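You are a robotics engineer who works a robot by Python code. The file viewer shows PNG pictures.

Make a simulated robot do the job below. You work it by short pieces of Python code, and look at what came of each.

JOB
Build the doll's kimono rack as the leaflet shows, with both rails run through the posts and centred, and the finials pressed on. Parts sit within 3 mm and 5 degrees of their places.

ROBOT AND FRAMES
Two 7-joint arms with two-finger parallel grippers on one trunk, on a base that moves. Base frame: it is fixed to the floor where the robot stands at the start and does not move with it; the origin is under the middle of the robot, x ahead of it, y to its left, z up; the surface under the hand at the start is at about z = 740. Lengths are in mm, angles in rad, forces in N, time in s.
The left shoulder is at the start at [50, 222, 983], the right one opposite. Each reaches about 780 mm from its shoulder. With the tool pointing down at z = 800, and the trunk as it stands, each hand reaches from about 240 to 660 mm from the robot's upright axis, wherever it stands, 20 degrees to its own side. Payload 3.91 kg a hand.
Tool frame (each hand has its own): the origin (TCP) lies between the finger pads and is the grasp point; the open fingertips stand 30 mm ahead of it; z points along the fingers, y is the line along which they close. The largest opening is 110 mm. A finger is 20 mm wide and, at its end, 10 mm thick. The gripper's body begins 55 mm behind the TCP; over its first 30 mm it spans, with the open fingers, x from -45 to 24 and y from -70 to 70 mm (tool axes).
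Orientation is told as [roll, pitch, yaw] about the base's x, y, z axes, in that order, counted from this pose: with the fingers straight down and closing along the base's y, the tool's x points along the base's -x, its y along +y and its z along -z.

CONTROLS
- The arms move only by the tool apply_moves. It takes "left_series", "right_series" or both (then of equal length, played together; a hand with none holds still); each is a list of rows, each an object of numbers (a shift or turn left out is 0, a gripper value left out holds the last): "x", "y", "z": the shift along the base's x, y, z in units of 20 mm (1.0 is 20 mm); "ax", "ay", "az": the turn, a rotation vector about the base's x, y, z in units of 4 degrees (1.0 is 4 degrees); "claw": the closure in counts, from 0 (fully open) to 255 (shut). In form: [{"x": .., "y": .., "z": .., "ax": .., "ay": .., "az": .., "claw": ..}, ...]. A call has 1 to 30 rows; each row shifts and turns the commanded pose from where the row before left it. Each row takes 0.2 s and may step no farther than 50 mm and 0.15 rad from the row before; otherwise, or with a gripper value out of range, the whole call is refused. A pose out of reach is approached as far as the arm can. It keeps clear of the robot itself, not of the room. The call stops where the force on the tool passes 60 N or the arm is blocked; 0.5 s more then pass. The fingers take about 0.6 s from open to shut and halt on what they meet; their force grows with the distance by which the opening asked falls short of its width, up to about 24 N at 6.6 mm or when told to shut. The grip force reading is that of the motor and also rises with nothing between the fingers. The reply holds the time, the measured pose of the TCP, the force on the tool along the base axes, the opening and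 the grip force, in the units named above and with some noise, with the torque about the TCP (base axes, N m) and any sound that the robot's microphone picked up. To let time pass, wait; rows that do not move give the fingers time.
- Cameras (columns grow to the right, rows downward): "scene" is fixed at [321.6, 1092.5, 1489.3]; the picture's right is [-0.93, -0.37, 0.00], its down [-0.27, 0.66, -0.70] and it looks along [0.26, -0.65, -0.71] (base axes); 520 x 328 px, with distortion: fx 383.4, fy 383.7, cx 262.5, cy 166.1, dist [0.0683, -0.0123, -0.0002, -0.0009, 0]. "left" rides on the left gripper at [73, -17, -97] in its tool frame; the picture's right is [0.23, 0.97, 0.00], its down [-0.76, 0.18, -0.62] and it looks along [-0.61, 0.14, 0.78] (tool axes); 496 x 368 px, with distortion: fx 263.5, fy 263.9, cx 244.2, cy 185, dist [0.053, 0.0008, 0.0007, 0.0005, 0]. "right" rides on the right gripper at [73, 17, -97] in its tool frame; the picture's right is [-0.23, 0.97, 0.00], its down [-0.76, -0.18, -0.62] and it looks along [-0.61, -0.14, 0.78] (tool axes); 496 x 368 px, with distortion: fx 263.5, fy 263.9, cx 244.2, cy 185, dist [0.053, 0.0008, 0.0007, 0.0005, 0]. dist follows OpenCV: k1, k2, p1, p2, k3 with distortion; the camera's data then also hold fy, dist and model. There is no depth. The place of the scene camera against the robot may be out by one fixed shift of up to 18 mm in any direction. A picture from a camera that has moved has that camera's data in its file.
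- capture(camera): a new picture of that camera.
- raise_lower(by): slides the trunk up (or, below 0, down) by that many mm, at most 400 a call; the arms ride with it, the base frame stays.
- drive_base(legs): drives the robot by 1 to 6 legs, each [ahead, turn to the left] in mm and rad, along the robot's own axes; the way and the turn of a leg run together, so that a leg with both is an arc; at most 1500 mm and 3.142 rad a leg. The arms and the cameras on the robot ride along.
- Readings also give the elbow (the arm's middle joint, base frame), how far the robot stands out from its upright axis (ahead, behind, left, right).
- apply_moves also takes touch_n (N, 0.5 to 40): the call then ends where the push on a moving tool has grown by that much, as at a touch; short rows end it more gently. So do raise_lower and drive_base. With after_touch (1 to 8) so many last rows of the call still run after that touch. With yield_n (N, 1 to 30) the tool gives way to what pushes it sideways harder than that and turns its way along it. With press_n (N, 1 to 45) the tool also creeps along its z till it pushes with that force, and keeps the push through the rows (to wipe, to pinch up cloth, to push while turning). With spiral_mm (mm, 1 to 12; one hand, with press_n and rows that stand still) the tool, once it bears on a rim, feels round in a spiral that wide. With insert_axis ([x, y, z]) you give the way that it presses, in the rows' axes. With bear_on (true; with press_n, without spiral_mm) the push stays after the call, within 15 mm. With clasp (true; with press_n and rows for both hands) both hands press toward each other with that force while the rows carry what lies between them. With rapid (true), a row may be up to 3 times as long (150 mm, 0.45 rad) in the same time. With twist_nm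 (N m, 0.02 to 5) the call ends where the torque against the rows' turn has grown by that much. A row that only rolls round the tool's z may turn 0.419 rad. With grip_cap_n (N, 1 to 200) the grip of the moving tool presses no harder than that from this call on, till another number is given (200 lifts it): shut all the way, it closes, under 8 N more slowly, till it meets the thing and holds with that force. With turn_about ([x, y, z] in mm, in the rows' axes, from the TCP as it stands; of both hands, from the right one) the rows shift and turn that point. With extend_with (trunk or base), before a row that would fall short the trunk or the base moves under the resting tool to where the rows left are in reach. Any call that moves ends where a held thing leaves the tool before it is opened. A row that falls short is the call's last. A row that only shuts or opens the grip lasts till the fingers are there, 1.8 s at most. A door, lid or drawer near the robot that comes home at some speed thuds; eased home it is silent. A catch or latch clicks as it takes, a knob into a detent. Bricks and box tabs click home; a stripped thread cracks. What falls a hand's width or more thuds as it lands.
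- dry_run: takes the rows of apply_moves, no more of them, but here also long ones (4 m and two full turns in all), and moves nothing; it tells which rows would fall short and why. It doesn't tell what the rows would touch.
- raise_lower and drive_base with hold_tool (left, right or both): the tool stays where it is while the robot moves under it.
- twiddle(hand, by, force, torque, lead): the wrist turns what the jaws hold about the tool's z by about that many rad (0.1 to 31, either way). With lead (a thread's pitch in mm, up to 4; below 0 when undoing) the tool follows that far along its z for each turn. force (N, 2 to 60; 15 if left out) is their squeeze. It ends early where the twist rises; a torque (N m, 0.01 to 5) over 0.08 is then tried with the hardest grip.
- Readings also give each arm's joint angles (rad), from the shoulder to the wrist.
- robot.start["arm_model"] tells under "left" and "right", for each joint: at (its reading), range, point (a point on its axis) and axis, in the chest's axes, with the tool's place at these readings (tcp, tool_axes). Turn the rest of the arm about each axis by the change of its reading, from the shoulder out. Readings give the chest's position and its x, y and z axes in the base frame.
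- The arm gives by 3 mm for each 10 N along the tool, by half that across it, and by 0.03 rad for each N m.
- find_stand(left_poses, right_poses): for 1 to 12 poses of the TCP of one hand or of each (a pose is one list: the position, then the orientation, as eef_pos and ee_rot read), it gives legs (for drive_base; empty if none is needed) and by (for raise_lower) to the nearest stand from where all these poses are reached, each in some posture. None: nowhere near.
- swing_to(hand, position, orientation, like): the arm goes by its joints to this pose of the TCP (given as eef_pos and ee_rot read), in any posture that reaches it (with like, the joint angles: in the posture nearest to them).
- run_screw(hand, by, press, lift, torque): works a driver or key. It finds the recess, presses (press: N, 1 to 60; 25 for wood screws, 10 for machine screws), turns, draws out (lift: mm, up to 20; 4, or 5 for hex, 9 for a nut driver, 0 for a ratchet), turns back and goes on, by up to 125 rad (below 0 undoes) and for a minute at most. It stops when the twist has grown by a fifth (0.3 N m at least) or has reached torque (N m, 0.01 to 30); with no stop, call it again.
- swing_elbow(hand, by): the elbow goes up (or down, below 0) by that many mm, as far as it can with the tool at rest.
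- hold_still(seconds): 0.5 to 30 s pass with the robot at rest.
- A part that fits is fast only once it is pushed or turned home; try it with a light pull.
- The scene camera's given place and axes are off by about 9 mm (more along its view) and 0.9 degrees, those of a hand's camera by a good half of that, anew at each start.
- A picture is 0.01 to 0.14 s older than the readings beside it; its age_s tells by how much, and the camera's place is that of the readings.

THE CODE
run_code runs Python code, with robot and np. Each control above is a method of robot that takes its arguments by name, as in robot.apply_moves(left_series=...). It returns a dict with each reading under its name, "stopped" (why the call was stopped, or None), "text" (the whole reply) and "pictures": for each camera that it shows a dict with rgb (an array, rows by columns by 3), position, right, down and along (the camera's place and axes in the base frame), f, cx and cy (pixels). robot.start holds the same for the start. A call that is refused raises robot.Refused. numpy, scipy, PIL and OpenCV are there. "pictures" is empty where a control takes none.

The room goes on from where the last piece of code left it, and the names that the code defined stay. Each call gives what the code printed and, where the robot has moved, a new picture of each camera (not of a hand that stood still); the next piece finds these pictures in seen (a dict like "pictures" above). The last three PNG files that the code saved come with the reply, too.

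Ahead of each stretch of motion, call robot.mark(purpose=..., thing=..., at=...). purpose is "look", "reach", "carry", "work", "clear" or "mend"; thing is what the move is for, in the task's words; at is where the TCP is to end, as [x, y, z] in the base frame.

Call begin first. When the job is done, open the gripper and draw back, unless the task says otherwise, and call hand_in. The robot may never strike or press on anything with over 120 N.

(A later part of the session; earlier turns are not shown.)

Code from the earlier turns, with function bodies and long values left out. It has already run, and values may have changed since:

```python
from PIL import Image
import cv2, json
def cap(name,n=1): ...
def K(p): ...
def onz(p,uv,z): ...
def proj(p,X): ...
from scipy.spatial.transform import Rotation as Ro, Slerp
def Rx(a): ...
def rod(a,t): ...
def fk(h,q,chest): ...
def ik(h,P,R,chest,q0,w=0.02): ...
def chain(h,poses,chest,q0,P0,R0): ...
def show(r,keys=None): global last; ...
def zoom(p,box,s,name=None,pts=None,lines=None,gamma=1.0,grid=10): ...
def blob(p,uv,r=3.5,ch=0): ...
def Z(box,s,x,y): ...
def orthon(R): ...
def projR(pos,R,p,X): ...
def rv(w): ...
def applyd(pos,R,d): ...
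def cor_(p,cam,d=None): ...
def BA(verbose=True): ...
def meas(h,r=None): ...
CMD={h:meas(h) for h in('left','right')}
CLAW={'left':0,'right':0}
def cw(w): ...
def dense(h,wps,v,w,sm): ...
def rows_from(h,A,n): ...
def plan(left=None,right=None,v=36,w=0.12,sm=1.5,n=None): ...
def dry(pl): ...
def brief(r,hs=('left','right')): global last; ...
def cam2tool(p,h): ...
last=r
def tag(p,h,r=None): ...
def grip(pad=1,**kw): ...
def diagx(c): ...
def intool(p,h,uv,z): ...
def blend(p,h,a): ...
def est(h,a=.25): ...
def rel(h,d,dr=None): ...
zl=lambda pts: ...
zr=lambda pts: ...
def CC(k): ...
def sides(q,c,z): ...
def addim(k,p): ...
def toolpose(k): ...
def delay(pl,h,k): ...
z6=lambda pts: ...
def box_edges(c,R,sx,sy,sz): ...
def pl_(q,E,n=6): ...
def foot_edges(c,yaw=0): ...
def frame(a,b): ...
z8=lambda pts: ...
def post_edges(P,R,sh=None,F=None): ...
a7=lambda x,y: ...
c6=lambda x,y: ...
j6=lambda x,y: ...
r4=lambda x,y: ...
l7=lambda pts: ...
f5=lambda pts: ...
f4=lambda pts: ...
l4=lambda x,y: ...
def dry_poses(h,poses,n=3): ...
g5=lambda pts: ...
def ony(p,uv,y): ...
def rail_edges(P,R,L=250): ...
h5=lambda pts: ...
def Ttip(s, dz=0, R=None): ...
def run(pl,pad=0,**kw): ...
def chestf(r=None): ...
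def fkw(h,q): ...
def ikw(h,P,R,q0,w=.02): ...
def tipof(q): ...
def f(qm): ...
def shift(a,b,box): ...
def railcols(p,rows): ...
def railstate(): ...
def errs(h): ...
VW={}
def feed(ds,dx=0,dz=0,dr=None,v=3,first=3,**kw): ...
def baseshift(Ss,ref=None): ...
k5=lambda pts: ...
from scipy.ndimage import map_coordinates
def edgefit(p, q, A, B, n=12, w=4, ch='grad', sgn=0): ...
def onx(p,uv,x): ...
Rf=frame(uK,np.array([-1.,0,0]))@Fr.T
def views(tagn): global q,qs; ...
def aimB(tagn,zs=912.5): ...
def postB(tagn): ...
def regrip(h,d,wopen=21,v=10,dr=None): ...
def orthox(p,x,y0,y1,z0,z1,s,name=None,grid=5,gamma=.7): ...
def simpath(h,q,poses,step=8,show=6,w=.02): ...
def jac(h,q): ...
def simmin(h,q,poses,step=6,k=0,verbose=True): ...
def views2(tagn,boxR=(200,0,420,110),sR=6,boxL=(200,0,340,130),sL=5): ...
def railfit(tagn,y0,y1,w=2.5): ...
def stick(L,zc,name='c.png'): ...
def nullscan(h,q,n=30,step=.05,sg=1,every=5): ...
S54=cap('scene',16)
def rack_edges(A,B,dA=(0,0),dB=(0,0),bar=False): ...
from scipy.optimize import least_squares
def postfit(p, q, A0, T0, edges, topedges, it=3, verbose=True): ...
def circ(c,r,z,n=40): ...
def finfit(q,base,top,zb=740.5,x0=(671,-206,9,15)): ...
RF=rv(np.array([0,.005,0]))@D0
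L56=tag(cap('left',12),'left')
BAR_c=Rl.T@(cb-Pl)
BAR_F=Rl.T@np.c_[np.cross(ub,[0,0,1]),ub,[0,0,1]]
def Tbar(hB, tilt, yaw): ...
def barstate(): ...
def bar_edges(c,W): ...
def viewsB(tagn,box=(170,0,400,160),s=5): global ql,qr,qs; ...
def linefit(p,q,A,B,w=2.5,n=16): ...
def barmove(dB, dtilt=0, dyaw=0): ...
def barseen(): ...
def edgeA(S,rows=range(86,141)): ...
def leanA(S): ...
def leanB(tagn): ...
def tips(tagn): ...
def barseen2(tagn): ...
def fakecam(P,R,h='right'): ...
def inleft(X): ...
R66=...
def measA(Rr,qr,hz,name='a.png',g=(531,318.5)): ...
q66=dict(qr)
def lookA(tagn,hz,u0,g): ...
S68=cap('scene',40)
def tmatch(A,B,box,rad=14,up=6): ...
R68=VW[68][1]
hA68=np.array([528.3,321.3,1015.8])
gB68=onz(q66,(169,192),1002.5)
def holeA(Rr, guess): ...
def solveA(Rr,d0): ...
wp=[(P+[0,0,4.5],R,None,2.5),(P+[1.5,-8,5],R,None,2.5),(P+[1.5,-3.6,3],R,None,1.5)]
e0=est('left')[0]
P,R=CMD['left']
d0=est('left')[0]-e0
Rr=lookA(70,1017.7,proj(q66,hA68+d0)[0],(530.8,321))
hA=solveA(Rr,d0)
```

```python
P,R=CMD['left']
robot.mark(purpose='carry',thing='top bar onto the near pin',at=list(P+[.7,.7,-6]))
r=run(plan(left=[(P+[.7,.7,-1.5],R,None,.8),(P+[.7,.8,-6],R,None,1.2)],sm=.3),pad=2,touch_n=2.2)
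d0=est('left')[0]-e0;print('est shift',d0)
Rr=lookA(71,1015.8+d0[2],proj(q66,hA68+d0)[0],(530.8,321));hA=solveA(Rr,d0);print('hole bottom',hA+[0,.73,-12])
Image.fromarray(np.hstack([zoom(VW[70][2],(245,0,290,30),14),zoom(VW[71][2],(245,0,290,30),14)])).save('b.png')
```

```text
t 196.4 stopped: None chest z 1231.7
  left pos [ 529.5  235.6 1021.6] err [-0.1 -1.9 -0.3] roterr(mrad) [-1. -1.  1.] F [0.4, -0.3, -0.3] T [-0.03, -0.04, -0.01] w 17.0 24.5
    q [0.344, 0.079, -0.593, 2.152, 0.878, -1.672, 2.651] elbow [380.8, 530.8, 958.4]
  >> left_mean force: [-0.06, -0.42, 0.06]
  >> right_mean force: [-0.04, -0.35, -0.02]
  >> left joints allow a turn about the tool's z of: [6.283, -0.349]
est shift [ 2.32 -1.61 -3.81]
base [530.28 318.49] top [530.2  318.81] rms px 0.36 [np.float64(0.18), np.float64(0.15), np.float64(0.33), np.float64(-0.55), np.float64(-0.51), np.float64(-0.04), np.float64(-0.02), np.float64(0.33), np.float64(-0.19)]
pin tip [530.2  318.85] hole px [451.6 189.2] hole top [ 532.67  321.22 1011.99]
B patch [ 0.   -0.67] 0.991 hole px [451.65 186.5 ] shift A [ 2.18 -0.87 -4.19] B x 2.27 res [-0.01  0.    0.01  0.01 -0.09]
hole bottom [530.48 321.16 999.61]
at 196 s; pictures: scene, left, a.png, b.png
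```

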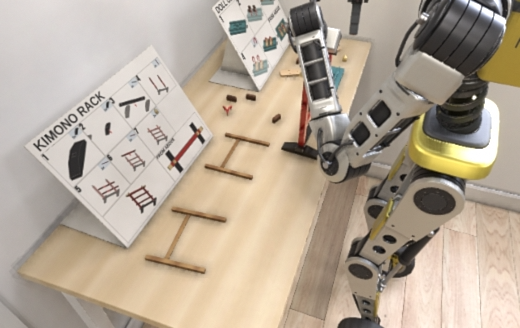

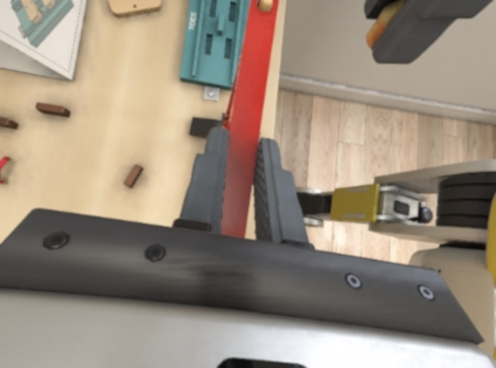

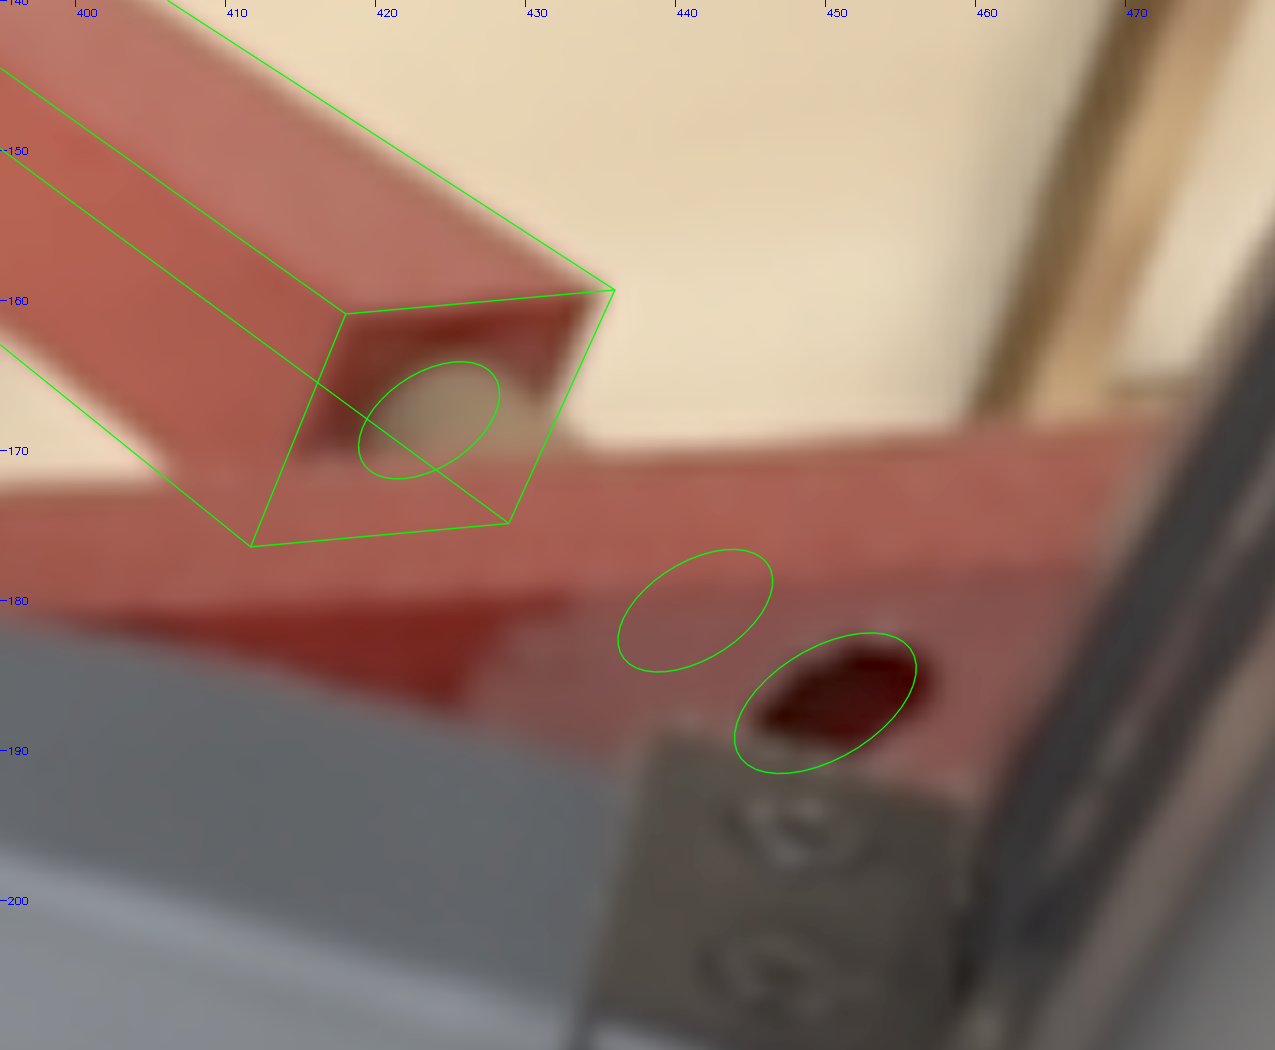

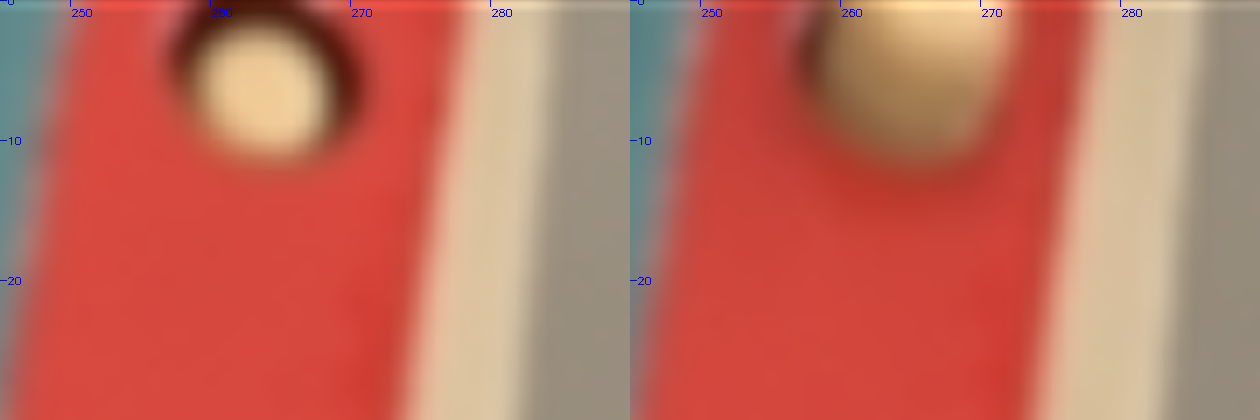

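```python
P,R=CMD['left'];Pl,Rl=est('left')
# the bar has turned about 3.6 degrees in the fingers
g=Pl+Rl@np.array([-4,0,24.]);dR=Rx(3.6);c0=Pl+Rl@BAR_c;BAR_c=Rl.T@(g+dR@(c0-g)-Pl);BAR_F=Rl.T@dR@Rl@BAR_F;barstate()
P1,R1=barmove([0,0,-2.5]);CM=CMD['left'];CMD['left']=(P1,R1);P2,R2=barmove([0,-.8,0],-3.4);CMD['left']=CM
robot.mark(purpose='carry',thing='top bar down onto the posts',at=list(P2))
r=run(plan(left=[(P1,R1,None,1.5),(P2,R2,None,2)],w=.012,sm=.4),pad=2,touch_n=2.5)
c,W=barstate();hz=(c+100*W[:,1])[2]
Rr=tag(cap('right',20),'right');VW[72]=(cap('scene',10),Rr,tag(cap('left',6),'left'))
xA=postfit(Rr,q66,[530.3,318.4],[530.3,318.5],[(-1,1,780,815),(-1,1,855,890),(-1,1,940,970),(1,-1,925,955),(1,-1,850,885)],[((-1,-.6,772.3),(-1,.6,772.3))])
Image.fromarray(zoom(Rr,(110,40,496,240),4,gamma=.8)).save('a.png')
Image.fromarray(np.hstack([zoom(VW[71][2],(245,0,290,30),14),zoom(VW[72][2],(245,0,290,30),14)])).save('b.png')
```

```text
top hole B [531.16 120.4  999.6 ] A [ 529.42  320.02 1011.8 ] | bottom B [531.2  121.13 987.62] A [529.46 320.75 999.83] roll mrad 3.3
t 198.6 stopped: None chest z 1231.7
  left pos [ 529.7  237.4 1012.2] err [ 0.1  -1.13 -0.28] roterr(mrad) [ 0.  1. -3.] F [0.2, -0.2, -0.8] T [0.03, -0.01, -0.01] w 17.0 23.8
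    q [0.288, 0.096, -0.571, 2.145, 0.902, -1.602, 2.59] elbow [365.9, 536.5, 948.2]
  >> left_mean force: [-0.06, 0.35, -0.56]
  >> right_mean force: [-0.15, -0.24, -0.14]
  >> left joints allow a turn about the tool's z of: [6.283, -0.524]
top hole B [531.11 120.48 997.25] A [529.73 320.48 997.81] | bottom B [531.13 120.52 985.25] A [529.75 320.51 985.81] roll mrad 1.2
base [530.23 318.05] top [540.49 333.23] rms px 0.26 [np.float64(0.05), np.float64(0.1), np.float64(-0.05), np.float64(0.12), np.float64(-0.27), np.float64(-0.01)]
at 199 s; pictures: scene, left, a.png, b.png
```

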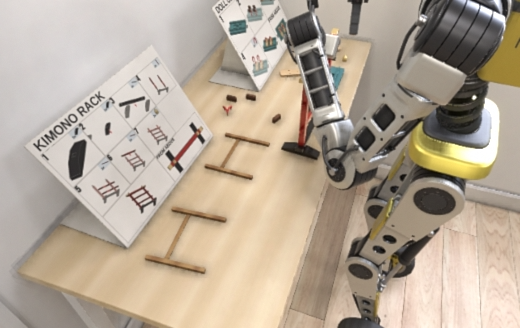

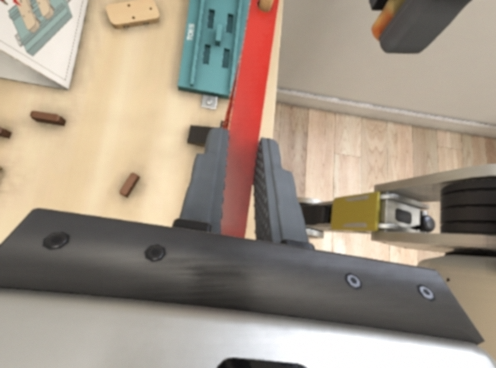

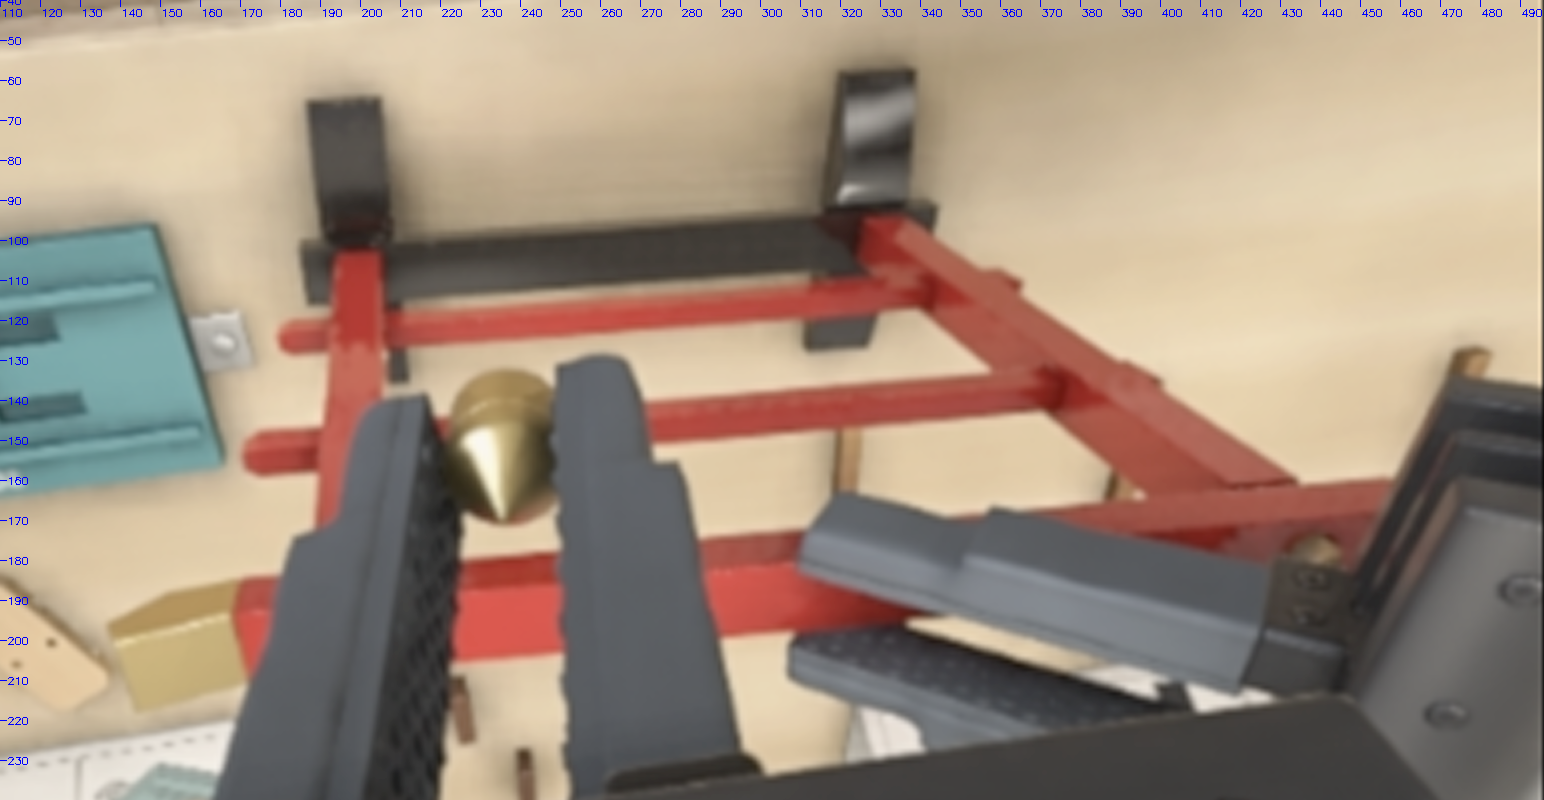

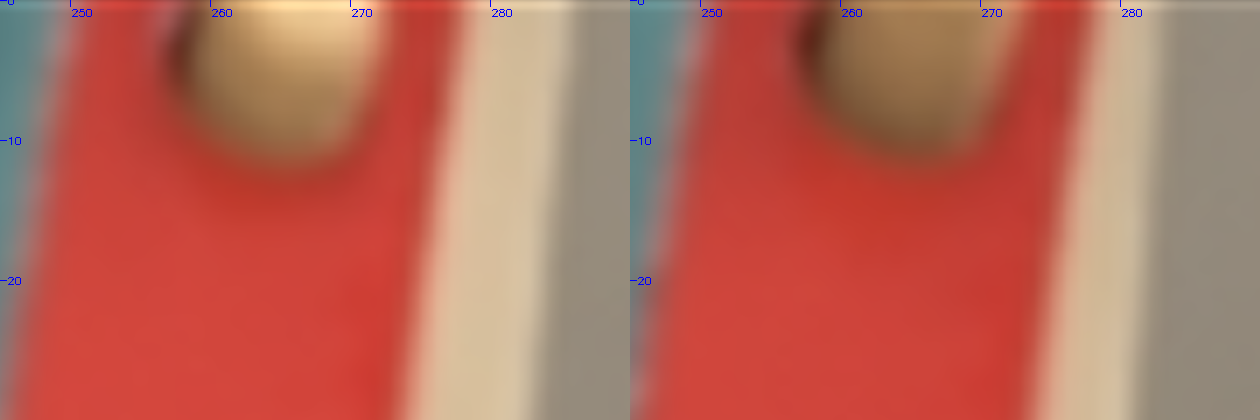

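```python
def rackB(Rr,q,xB0=528.9,zs=((780,815),(855,890),(935,952))):
    ys=[]
    for z0,z1 in zs:
        pts=edgefit(Rr,q,np.array([xB0-8,110,z0]),np.array([xB0-8,110,z1]),w=2.5,n=5);X=np.array([onx(q,u,xB0-8) for u in pts]);ys.append((X[:,2].mean(),X[:,1].mean()))
    ys=np.array(ys);cf=np.polyfit(ys[:,0],ys[:,1],1);print('B outer face y: base %.1f top %.1f'%tuple(np.polyval(cf,[772.3,982.3])),ys.round(1).tolist())
    im=np.asarray(Rr['rgb'],float)
    for z in(911.9,831.9):
        yy=np.arange(84,104,.05);U=proj(q,np.c_[np.full(len(yy),xB0),yy,np.full(len(yy),z)]);g=map_coordinates(im[...,1],[U[:,1],U[:,0]],order=3);h=(g[:30].mean()+g[-50:].mean())/2;i=np.argmax(g<h)
        print('  rail z',z,'tip y %.1f stick-out %.1f'%(yy[i],np.polyval(cf,z)-yy[i]))
for k,R_ in((66,R66),(68,R68),(71,VW[71][1]),(72,VW[72][1])):
    print(k);rackB(R_,q66)
    o=[]
    for sx,sy,z0,z1 in((-1,1,780,815),(-1,1,950,975),(1,-1,925,950)):
        pts=edgefit(R_,q66,np.array([530.5+8*sx,318.3+8*sy,z0]),np.array([530.5+8*sx,318.3+8*sy,z1]),w=3,n=5);o.append(np.mean([onx(q66,u,530.5+8*sx)[1]-8*sy for u in pts]).round(1))
    print('  A y (if x=530.5)',o)
pts=edgefit(VW[72][1],q66,np.array([519,165,985.3]),np.array([519.5,180,985.3]),w=3,n=4);print('bar near-bottom edge',[onz(q66,u,985.3)[0].round(1) for u in pts])
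pts=edgefit(VW[72][1],q66,np.array([521,325,985.8]),np.array([521,335,985.8]),w=3,n=4);print('bar near-bottom edge',[onz(q66,u,985.8)[0].round(1) for u in pts])
```

```text
66
B outer face y: base 110.4 top 107.6 [[797.5, 110.0], [872.1, 109.1], [942.8, 108.1]]
  rail z 911.9 tip y 92.1 stick-out 16.4
  rail z 831.9 tip y 93.6 stick-out 16.0
  A y (if x=530.5) [np.float64(318.4), np.float64(316.9), np.float64(318.8)]
68
B outer face y: base 110.8 top 112.5 [[797.9, 110.8], [873.4, 112.1], [944.2, 111.9]]
  rail z 911.9 tip y 93.1 stick-out 18.8
  rail z 831.9 tip y 94.2 stick-out 17.0
  A y (if x=530.5) [np.float64(318.3), np.float64(319.3), np.float64(320.8)]
71
B outer face y: base 110.7 top 112.3 [[797.8, 110.7], [873.4, 112.0], [944.2, 111.8]]
  rail z 911.9 tip y 91.4 stick-out 20.4
  rail z 831.9 tip y 93.3 stick-out 17.8
  A y (if x=530.5) [np.float64(318.4), np.float64(318.6), np.float64(320.1)]
72
B outer face y: base 110.7 top 111.6 [[797.8, 110.6], [873.2, 111.6], [944.0, 111.2]]
  rail z 911.9 tip y 90.8 stick-out 20.5
  rail z 831.9 tip y 93.1 stick-out 17.9
  A y (if x=530.5) [np.float64(318.2), np.float64(317.9), np.float64(319.7)]
bar near-bottom edge [np.float64(521.1), np.float64(521.0), np.float64(518.2), np.float64(517.2)]
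bar near-bottom edge [np.float64(521.7), np.float64(521.8), np.float64(521.7), np.float64(521.7)]
at 199 s; pictures: none, as the robot has not moved
```

```python
P,R=CMD['left']
robot.mark(purpose='carry',thing='top bar down onto the posts',at=list(P+[-.4,-.5,-3.5]))
r=run(plan(left=[(P+[-.4,-.5,-2],R,None,1.2),(P+[-.4,-.5,-6],R,None,1.2)],sm=.3),pad=2,touch_n=4)
c,W=barstate()
Rr=tag(cap('right',20),'right');VW[73]=(cap('scene',10),Rr,tag(cap('left',6),'left'));rackB(Rr,q66)
Image.fromarray(zoom(Rr,(110,40,496,240),4,gamma=.8)).save('a.png')
Image.fromarray(np.hstack([zoom(VW[72][2],(245,0,290,30),14),zoom(VW[73][2],(245,0,290,30),14)])).save('b.png')
```

```text
t 200.3 stopped: stopped in row 6 (left hand): the force on the tool changed by as much as was asked; the commanded pose now lies on the row's line, as far along as the tool got chest z 1231.7
  left pos [ 529.7  236.4 1009.6] err [0. 0. 0.] roterr(mrad) [0. 0. 0.] F [0.0, -0.5, -0.2] T [-0.03, -0.02, -0.03] w 17.0 24.0
    q [0.278, 0.098, -0.569, 2.142, 0.904, -1.59, 2.58] elbow [359.9, 536.4, 952.2]
  >> left joints allow a turn about the tool's z of: [6.283, -0.524]
  >> stopped in row 6 (left hand): the force on the tool changed by as much as was asked; the commanded pose now lies on the row's line, as far along as the tool got
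top hole B [530.72 119.56 995.71] A [529.18 319.55 994.79] | bottom B [530.71 119.51 983.71] A [529.17 319.5  982.79] roll mrad -0.9
B outer face y: base 110.9 top 111.0 [[797.8, 110.6], [873.1, 111.4], [943.8, 110.8]]
  rail z 911.9 tip y 90.5 stick-out 20.5
  rail z 831.9 tip y 92.9 stick-out 18.0
at 200 s; pictures: scene, a.png, b.png
```

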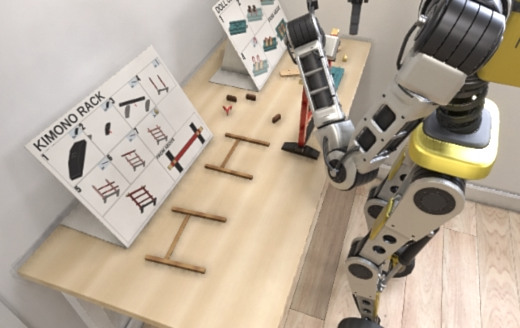

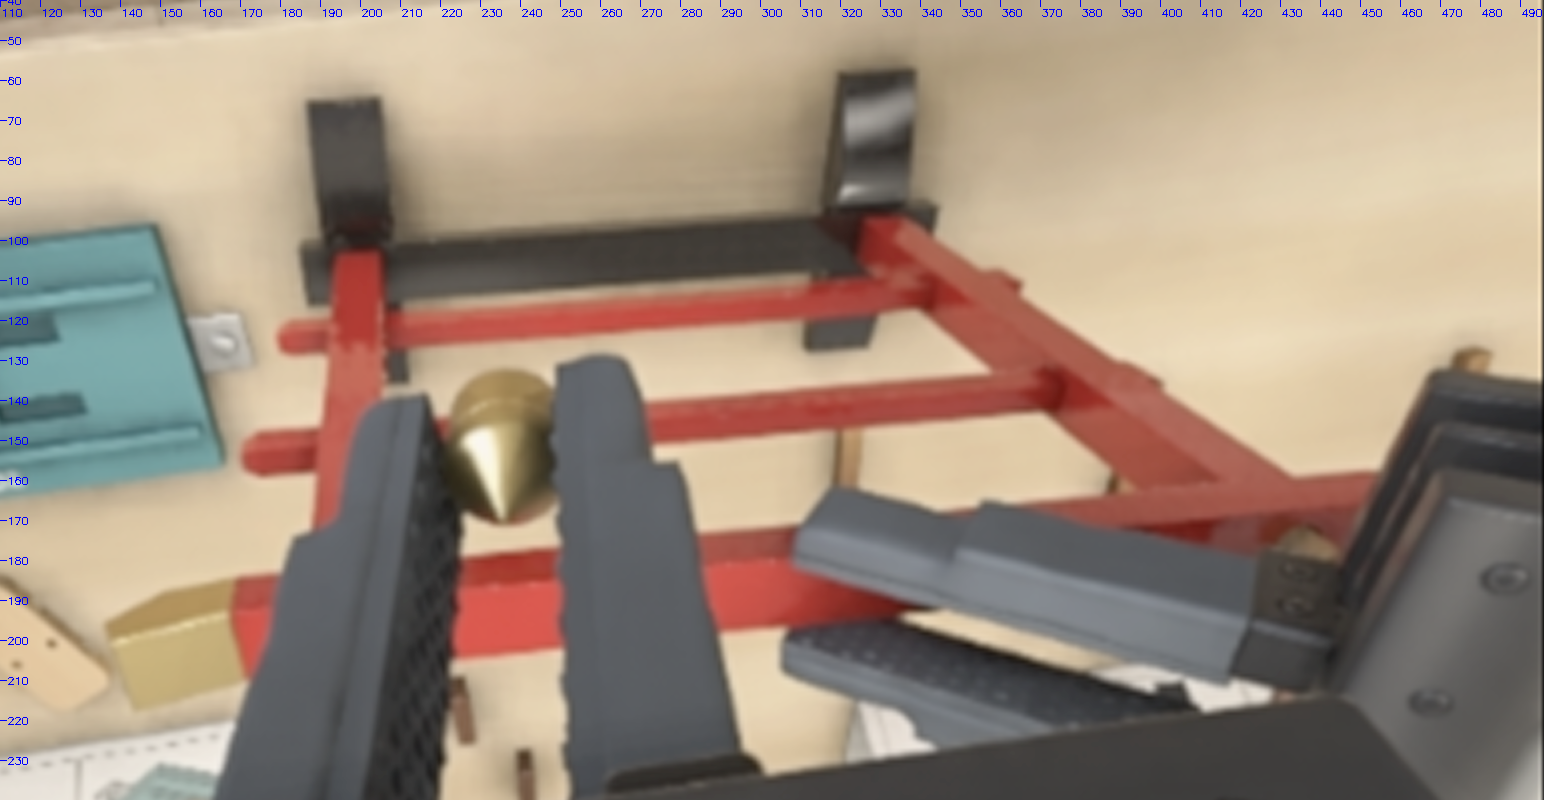

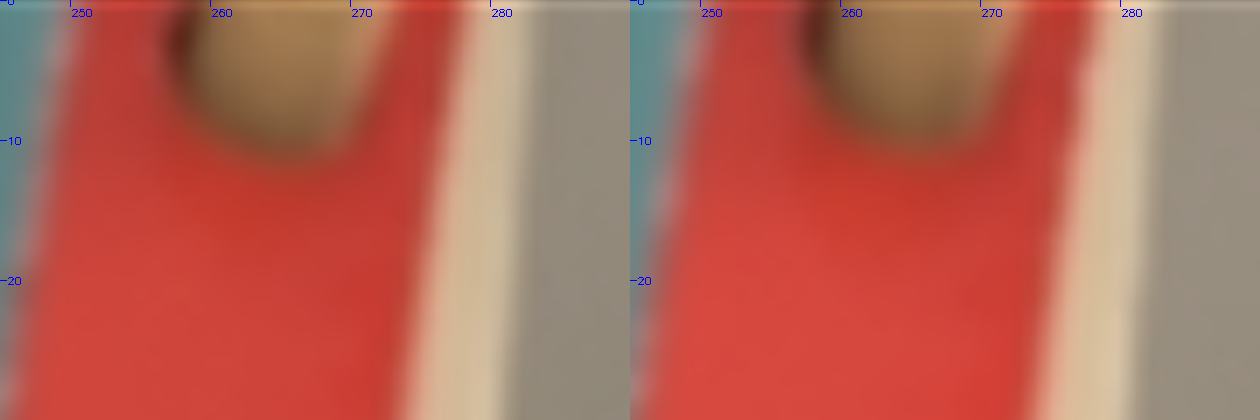

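```python
def rackpts(dx=0,dy=0):
    p=[[x,y,z] for x in(521,530,539) for y in np.arange(72,367,7) for z in(982,994)]+[[x,y,1006] for x in(521,539) for y in(72,80,358,366)]+[[530,y,1004] for y in(119,319)]
    p+=[[x,y,z] for x in(522,538) for y in(111,127,311,327) for z in np.arange(772,983,8)]+[[x,y,z] for x in(526,535) for y in np.arange(92,346,7) for z in(826,838,906,918)]
    return np.array(p,float)+[dx,dy,0]
def clearance(h,P,R,w,pts,fingers=True):
    t=(pts-P)@R;d=[]
    def box(lo,hi): return np.linalg.norm(np.maximum(np.maximum(lo-t,t-hi),0),axis=1).min()
    d.append(box(np.array([-45,-70,-130]),np.array([24,70,-55])));d.append(box(np.array([-55,-55,-230]),np.array([55,55,-110])))
    d.append(np.linalg.norm(t-[73,-17 if h=='left' else 17,-97],axis=1).min()-28)
    f=min(box(np.array([-12,w/2,-55]),np.array([12,w/2+18,30])),box(np.array([-12,-w/2-18,-55]),np.array([12,-w/2,30])))
    return np.round(d+[f])
P,R=CMD['left'];a=Ro.from_matrix(Rf@R.T).as_rotvec();PpR=np.array([516,384,912.])
CLAW['left']=cw(34)
Pr,Rr_=CMD['right'];PfB=np.array([528.6,118.2,1058.])
pl=plan(left=[(P+[0,12,42],R,None,14),(np.array([485,330,1050.]),rv(a*.15)@R,None,28),(np.array([480,410,985.]),rv(a*.65)@R,cw(24),28),(PpR+[-6,14,0],Rf,None,24),(PpR,Rf,None,8)],
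        right=[(Pr+[0,-3,3],Rr_,None,1.2),(PfB+[0,0,12],RF,None,10),(PfB,RF,None,4)],w=.12,sm=1.2)
pts=rackpts()
for (Pp,Rp),(Pq,Rq) in zip(pl['left'][1],pl['right'][1]): print(Pp.round(),clearance('left',Pp,Rp,34,pts),Pq.round())
o=simmin('left',last['left_joint angles'],pl['left'][1][2::3]+[pl['left'][1][-1]])
pl={h:([{'claw':cw(34)} if h=='left' else {'x':0.0}]+x[0],[CMD[h]]+x[1],x[2]) for h,x in pl.items()}
dry(pl)
```

```text
[ 530.  237. 1011.] [ 12.  31. 107.   8.] [ 472.  145. 1064.]
[ 530.  239. 1020.] [ 18.  41. 116.   8.] [ 472.  145. 1064.]
[ 530.  243. 1033.] [ 29.  54. 127.  14.] [ 472.  144. 1065.]
[ 529.  248. 1046.] [ 42.  67. 138.  25.] [ 472.  144. 1065.]
[ 521.  265. 1051.] [ 50.  74. 139.  30.] [ 472.  143. 1066.]
[ 508.  289. 1051.] [ 46.  84. 139.  31.] [ 472.  142. 1066.]
[ 494.  313. 1050.] [ 51. 100. 139.  32.] [ 474.  141. 1067.]
[ 486.  333. 1046.] [ 61. 115. 138.  25.] [ 479.  139. 1067.]
[ 484.  346. 1037.] [ 67. 122. 133.  23.] [ 485.  136. 1068.]
[ 483.  358. 1027.] [ 72. 127. 128.  17.] [ 492.  134. 1068.]
[ 482.  370. 1017.] [ 79. 134. 126.   5.] [ 498.  131. 1068.]
[ 482.  382. 1008.] [ 85. 140. 125.   0.] [ 504.  128. 1069.]
[481. 394. 998.] [ 93. 148. 127.   8.] [ 510.  126. 1069.]
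[481. 406. 987.] [101. 156. 130.  16.] [ 517.  123. 1069.]
[485. 408. 973.] [ 99. 154. 128.  17.] [ 523.  121. 1070.]
[491. 406. 958.] [ 93. 148. 124.  13.] [ 527.  119. 1069.]
[498. 403. 942.] [ 89. 145. 122.  12.] [ 529.  118. 1067.]
[504. 400. 926.] [ 88. 143. 121.  23.] [ 529.  118. 1064.]
[510. 396. 914.] [ 85. 141. 122.  24.] [ 529.  118. 1061.]
[513. 390. 912.] [ 78. 134. 118.  19.] [ 529.  118. 1059.]
[516. 385. 912.] [ 73. 129. 114.  15.] [ 529.  118. 1058.]
[516. 384. 912.] [ 72. 128. 114.  14.] [ 529.  118. 1058.]
  -> [ 530.  243. 1033.] [ 0.32  0.09 -0.54  2.18  0.94 -1.65  2.64] elbow [374. 534. 955.] wrist [ 529.  391. 1153.] margin 0.33 q2max 0.1
  -> [ 508.  289. 1051.] [ 0.26  0.2  -0.45  2.39  0.98 -1.68  2.61] elbow [356. 570. 953.] wrist [ 493.  437. 1169.] margin 0.12 q2max 0.2
  -> [ 484.  346. 1037.] [-0.04  0.42 -0.29  2.6   0.96 -1.47  2.31] elbow [274. 637. 957.] wrist [ 437.  493. 1147.] margin -0.09 q2max 0.42
  -> [ 482.  382. 1008.] [-0.45  0.55 -0.13  2.61  0.95 -1.    1.77] elbow [173. 677. 994.] wrist [ 400.  529. 1095.] margin -0.11 q2max 0.55
  -> [485. 408. 973.] [-0.69  0.72 -0.13  2.45  1.24 -0.42  1.09] elbow [ 139.  717. 1045.] wrist [ 377.  555. 1027.] margin -0.09 q2max 0.72
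  -> [504. 400. 926.] [-0.64  0.42 -0.15  2.13  1.94 -0.52 -0.1 ] elbow [ 119.  643. 1001.] wrist [384. 547. 938.] margin 0.08 q2max 0.79
  -> [516. 385. 912.] [-0.58  0.3  -0.15  2.02  1.99 -0.62 -0.3 ] elbow [126. 608. 982.] wrist [395. 532. 912.] margin 0.4 q2max 0.4
  -> [516. 384. 912.] [-0.58  0.3  -0.16  2.02  1.99 -0.62 -0.3 ] elbow [126. 608. 981.] wrist [396. 531. 912.] margin 0.5 q2max 0.3
23 rows: left hand would fall short: row 9, 10, 11, 12, 13, 14, 15 (row 9: joint 4 at its end (1 is at the shoulder); short by 16.0 mm and 0.07 rad; another posture of the arm reaches the last pose; with extend_with the robot looks for a place from which the rows are in reach)
at 200 s; pictures: scene
```

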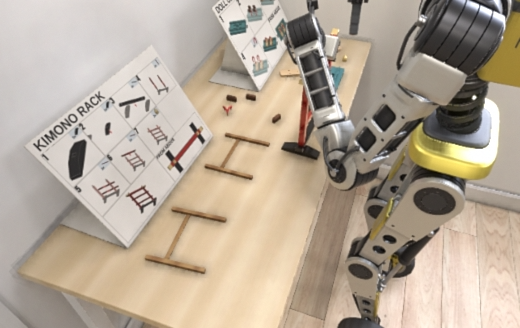

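```python
pl=plan(left=[(P+[0,12,40],R,None,14),(np.array([545,330,1050.]),R,None,30),(np.array([550,412,1040.]),rv(a*.15)@R,None,30),(np.array([535,425,975.]),rv(a*.55)@R,cw(24),28),(PpR+[0,16,0],Rf,None,24),(PpR,Rf,None,8)],
        right=[(Pr+[0,-3,3],Rr_,None,1.2),(PfB+[0,0,12],RF,None,10),(PfB,RF,None,4)],w=.13,sm=1.2)
for (Pp,Rp),(Pq,Rq) in zip(pl['left'][1],pl['right'][1]): print(Pp.round(),clearance('left',Pp,Rp,34,pts),Pq.round())
o=simmin('left',last['left_joint angles'],pl['left'][1][2::3]+[pl['left'][1][-1]])
pl={h:([{'claw':cw(34)} if h=='left' else {'x':0.0}]+x[0],[CMD[h]]+x[1],x[2]) for h,x in pl.items()}
dry(pl)
```

```text
[ 530.  237. 1011.] [ 12.  31. 107.   8.] [ 472.  145. 1064.]
[ 530.  239. 1019.] [ 17.  40. 115.   8.] [ 472.  145. 1064.]
[ 530.  243. 1032.] [ 28.  53. 126.  13.] [ 472.  144. 1065.]
[ 530.  249. 1044.] [ 40.  65. 136.  24.] [ 472.  144. 1065.]
[ 533.  268. 1050.] [ 47.  73. 138.  28.] [ 472.  143. 1066.]
[ 539.  296. 1050.] [ 43.  86. 138.  28.] [ 472.  143. 1066.]
[ 544.  324. 1050.] [ 52. 105. 135.  21.] [ 473.  142. 1067.]
[ 546.  353. 1047.] [ 70. 125. 133.  22.] [ 475.  141. 1067.]
[ 548.  381. 1044.] [ 88. 143. 135.   5.] [ 481.  138. 1067.]
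[ 549.  406. 1039.] [102. 157. 138.  17.] [ 486.  136. 1068.]
[ 547.  414. 1028.] [100. 155. 131.  17.] [ 492.  134. 1068.]
[ 544.  417. 1015.] [ 93. 148. 118.  20.] [ 498.  131. 1068.]
[ 541.  420. 1002.] [ 90. 142. 108.  23.] [ 504.  129. 1069.]
[538. 422. 989.] [ 89. 138. 100.  28.] [ 510.  126. 1069.]
[535. 424. 976.] [ 88. 136.  95.  31.] [ 515.  124. 1069.]
[532. 421. 965.] [ 85. 132.  93.  28.] [ 521.  121. 1070.]
[528. 416. 953.] [ 81. 130.  93.  24.] [ 526.  119. 1069.]
[525. 412. 942.] [ 79. 130.  98.  20.] [ 528.  118. 1068.]
[522. 407. 931.] [ 78. 133. 104.  22.] [ 529.  118. 1066.]
[518. 403. 920.] [ 81. 137. 112.  28.] [ 529.  118. 1063.]
[516. 397. 913.] [ 82. 138. 118.  25.] [ 529.  118. 1061.]
[516. 390. 912.] [ 77. 132. 116.  19.] [ 529.  118. 1059.]
[516. 385. 912.] [ 73. 129. 114.  15.] [ 529.  118. 1058.]
[516. 384. 912.] [ 72. 128. 114.  14.] [ 529.  118. 1058.]
  -> [ 530.  243. 1032.] [ 0.32  0.09 -0.54  2.18  0.94 -1.65  2.63] elbow [374. 535. 955.] wrist [ 529.  391. 1152.] margin 0.33 q2max 0.1
  -> [ 539.  296. 1050.] [ 0.34  0.18 -0.38  2.24  1.1  -1.73  2.62] elbow [379. 564. 960.] wrist [ 538.  444. 1169.] margin 0.27 q2max 0.18
  -> [ 548.  381. 1044.] [ 0.21  0.36 -0.12  2.3   1.26 -1.71  2.37] elbow [342. 622. 963.] wrist [ 530.  529. 1162.] margin 0.21 q2max 0.36
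  -> [ 544.  417. 1015.] [-0.09  0.41  0.04  2.38  1.2  -1.47  1.92] elbow [262. 640. 958.] wrist [ 488.  564. 1121.] margin 0.13 q2max 0.41
  -> [535. 424. 976.] [-0.4   0.33  0.09  2.37  1.19 -1.12  1.32] elbow [174. 621. 965.] wrist [ 444.  571. 1054.] margin 0.12 q2max 0.41
  -> [525. 412. 942.] [-0.57  0.23  0.04  2.23  1.42 -0.83  0.58] elbow [125. 593. 977.] wrist [411. 559. 982.] margin 0.15 q2max 0.32
  -> [516. 397. 913.] [-0.6   0.07  0.04  2.02  1.77 -0.88 -0.17] elbow [114. 547. 975.] wrist [396. 544. 914.] margin 0.29 q2max 0.22
  -> [516. 384. 912.] [-0.59  0.05  0.01  2.02  1.75 -0.86 -0.19] elbow [114. 539. 974.] wrist [396. 531. 912.] margin 0.45 q2max 0.06
  -> [516. 384. 912.] [-0.59  0.05  0.01  2.02  1.75 -0.86 -0.19] elbow [114. 539. 974.] wrist [396. 531. 912.] margin 0.45 q2max 0.05
25 rows: every row is in reach
at 200 s; pictures: scene
```

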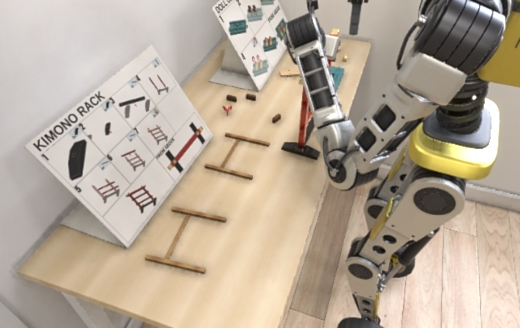

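```python
pl=plan(left=[(P+[0,12,42],R,None,14),(np.array([545,330,1056.]),R,None,30),(np.array([552,418,1052.]),rv(a*.15)@R,None,30),(np.array([537,428,978.]),rv(a*.55)@R,cw(24),28),(PpR+[0,16,0],Rf,None,24),(PpR,Rf,None,8)],
        right=[(Pr+[0,-3,3],Rr_,None,1.2),(PfB+[0,0,12],RF,None,10),(PfB,RF,None,4)],w=.13,sm=1.2)
print(min(clearance('left',Pp,Rp,34,pts).min() for Pp,Rp in pl['left'][1][3:]))
pl={h:([{'claw':cw(34)} if h=='left' else {'x':0.0}]+x[0],[CMD[h]]+x[1],x[2]) for h,x in pl.items()}
if dry(pl):
    robot.mark(purpose='carry',thing='finial to the far pin; left hand lets go of the top bar and goes to the upper rail',at=list(PfB))
    r=run(pl,pad=1)
    R74=tag(cap('right',16),'right');qr=cor_(blend(R74,'right',.25),'right');L74=tag(cap('left',10),'left');ql=cor_(blend(L74,'left',.25),'left');S74=cap('scene',16);qs=cor_(S74,'scene')
    Image.fromarray(zoom(R74,(180,30,300,180),8)).save('a.png')
    orthox(ql,528,295,375,890,1020,8,'b.png');print(ql['position'],est('right'))
```

```text
14.0
25 rows: every row is in reach
t 205.9 stopped: None chest z 1231.7
  left pos [514.5 385.5 913.2] err [-1.5  1.5  1.2] roterr(mrad) [ 2. -4.  6.] F [0.7, -0.3, 0.7] T [0.01, 0.02, 0.01] w 25.1 0.1
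    q [-0.599, 0.08, -0.01, 2.021, 1.777, -0.824, -0.208] elbow [111.7, 548.7, 976.4]
  right pos [ 528.5  118.  1057. ] err [-0.1 -0.2 -1. ] roterr(mrad) [-1. -4.  3.] F [0.4, -0.2, -0.6] T [-0.02, 0.0, 0.0] w 16.2 24.4
    q [1.707, 0.941, -1.66, 2.29, 1.648, -1.536, 1.321] elbow [439.9, -154.4, 1255.0]
  >> left joints allow a turn about the tool's z of: [2.269, -4.014]
  >> right joints allow a turn about the tool's z of: [1.571, -4.189]
[390.13 415.2  930.18] (array([ 528.73,  118.85, 1056.51]), array([[-1., -0., -0.],
       [-0.,  1.,  0.],
       [ 0.,  0., -1.]]))
at 206 s; pictures: scene, right, left, a.png, b.png
```

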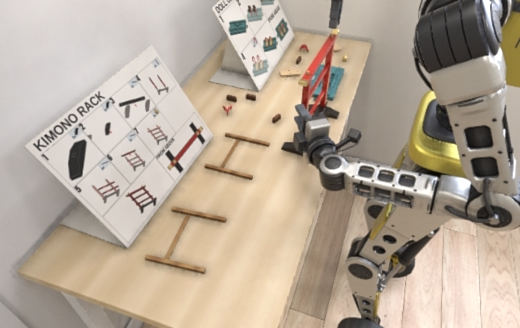

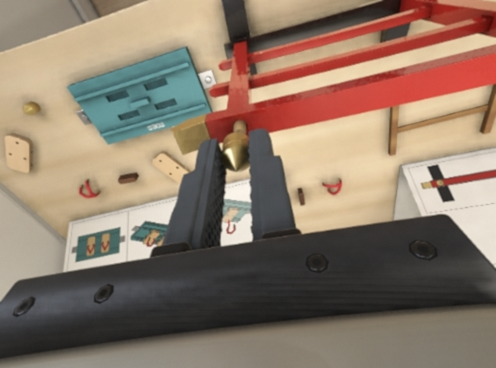

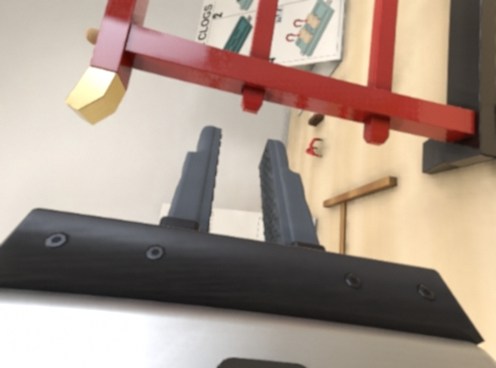

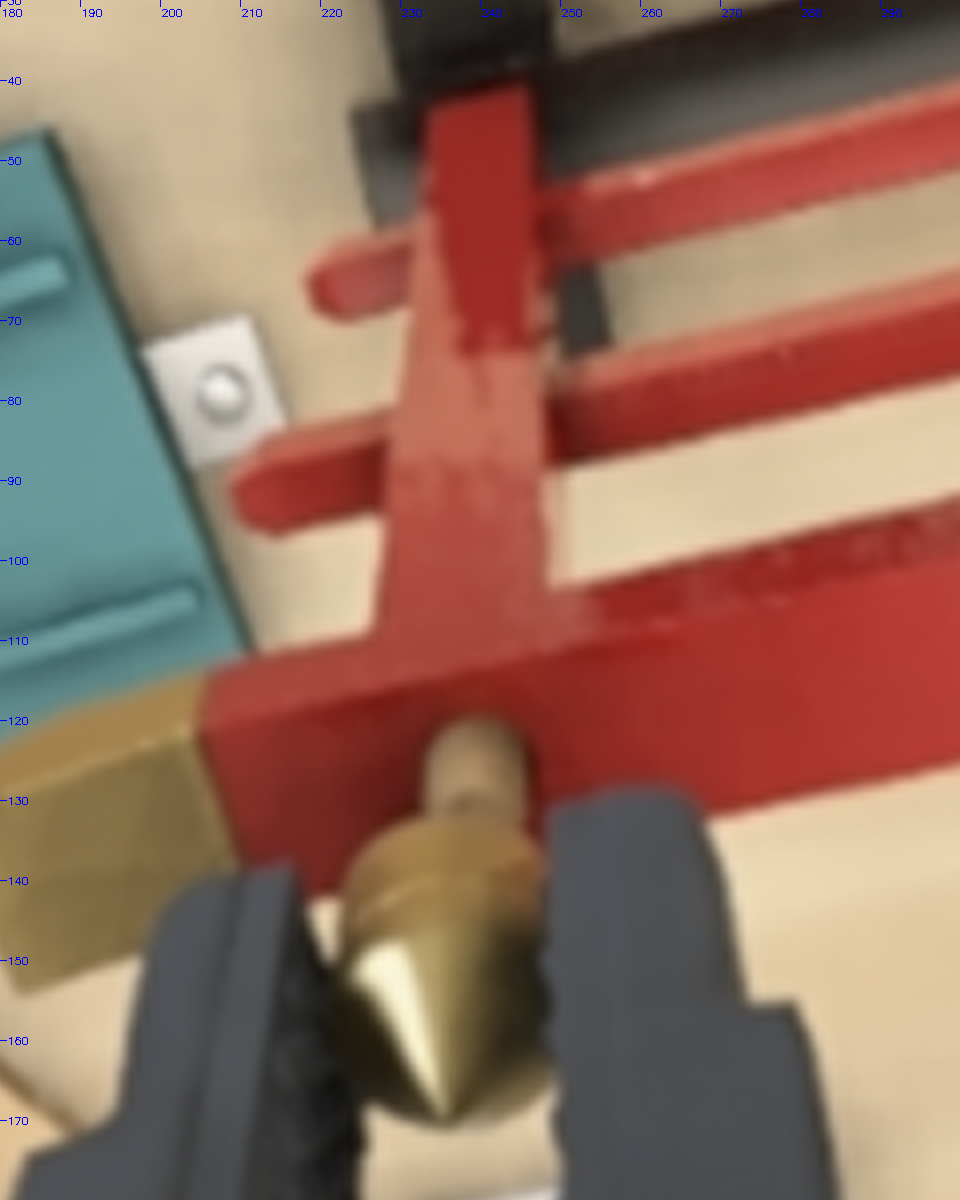

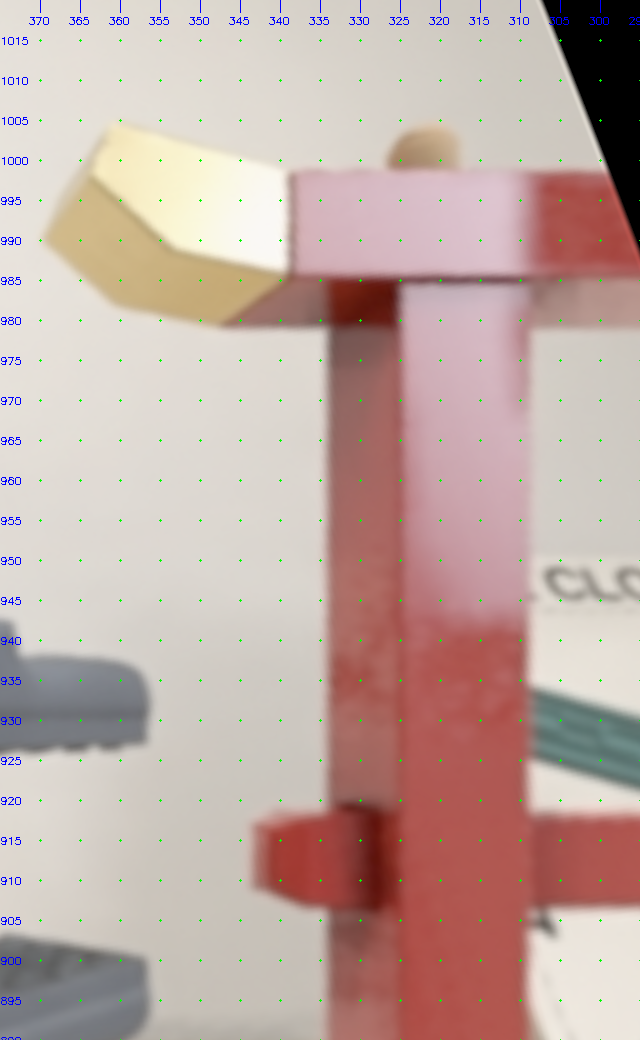

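```python
def ringfit(Rr,q,c,r,z,angs,w=2.2):
    # sub-pixel edge points along a circle at height z ; returns their world xy
    im=np.asarray(Rr['rgb'],float);o=[]
    for a_ in np.radians(angs):
        rr=r+np.arange(-w,w,.05);prof=0
        for da in(-.06,0,.06):
            X=np.c_[c[0]+rr*np.cos(a_+da),c[1]+rr*np.sin(a_+da),np.full(len(rr),z)];U=proj(q,X)
            prof=prof+np.stack([map_coordinates(im[...,k],[U[:,1],U[:,0]],order=3,prefilter=False) for k in range(3)],1)
        gr=np.linalg.norm(np.gradient(prof,axis=0),axis=1);i=np.argmax(gr);m=np.abs(rr-rr[i])<.6;wg=np.clip(gr[m]-.5*gr[i],0,None);r_=wg@rr[m]/wg.sum()
        o.append([c[0]+r_*np.cos(a_),c[1]+r_*np.sin(a_)])
    return np.array(o)
def cfit(X,c,r=None):
    s=least_squares(lambda x:np.linalg.norm(X-x[:2],axis=1)-(r or x[2]),np.r_[c[:2],r or 8]);return s.x,np.std(s.fun)
def finstate(Rr,q,Pr,Rr_,fz):
    c=Pr+Rr_@np.array([-.25,0,fz]);X=ringfit(Rr,q,c,8,c[2],np.arange(125,246,10));x,s=cfit(X,c);x2,s2=cfit(X,c,8.0)
    print('finial base: model',c,'fit',x,round(s,2),'r=8:',x2[:2]);return np.r_[x2[:2],c[2]]
Pr,Rr_=est('right');fb=finstate(R74,qr,Pr,Rr_,33.6)
X=ringfit(R74,qr,[529.5,119],4,994.3,np.arange(100,261,16),w=1.8);print('pin base',cfit(X,[529.5,119,0]),cfit(X,[529.5,119,0],4.0))
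for z in(997,1000):
    for sy in(-1,1):
        pts_=edgefit(R74,qr,np.array([529.5,119+4*sy,z-1.5]),np.array([529.5,119+4*sy,z+1.5]),w=2.5,n=3);print(z,sy,np.mean([onx(qr,u,529.5)[1] for u in pts_]).round(2),end='; ')
print()
for nm,dx,z in(('bar far top',9,994.3),('bar near top',-9,994.3),('bar near bottom',-9,982.3)):
    cf,s=linefit(R74,qr,np.array([529.5+dx,142,z]),np.array([530+dx,230,z]),w=2);print(nm,np.polyval(cf,[119,219,319])-dx,s.round(2))
xB=postfit(R74,qr,[529.3,119],[529.3,119],[(-1,-1,780,815),(-1,-1,855,890),(-1,-1,935,975),(-1,1,780,815)],[((-1,-.6,772.3),(-1,.6,772.3))])
ls=[proj(qr,circ(fb,8,fb[2])),proj(qr,circ(fb,4,994.3)),proj(qr,circ(fb,2.85,1003.8))]
Image.fromarray(np.hstack([zoom(R74,(215,108,265,165),14),zoom(R74,(215,108,265,165),14,lines=ls)])).save('a.png')
Image.fromarray(zoom(S74,(315,15,350,50),24)).save('b.png')
```

```text
finial base: model [ 528.92  118.86 1022.91] fit [529.09 118.91   9.07] 0.56 r=8: [527.8  118.81]
pin base (array([530.46, 119.4 ,   3.58]), np.float64(0.17120246542637493)) (array([530.97, 119.42,   4.  ]), np.float64(0.1937394670213185))
997 -1 115.89; 997 1 123.87; 1000 -1 115.83; 1000 1 123.94; 
bar far top [530.66 530.9  531.14] 0.02
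bar near top [530.25 530.85 531.45] 0.52
bar near bottom [530.65 530.98 531.31] 0.01
base [530.6  119.52] top [521.94 123.56] rms px 0.26 [np.float64(0.09), np.float64(-0.25), np.float64(-0.03), np.float64(-0.02), np.float64(0.01)]
at 206 s; pictures: a.png, b.png
```

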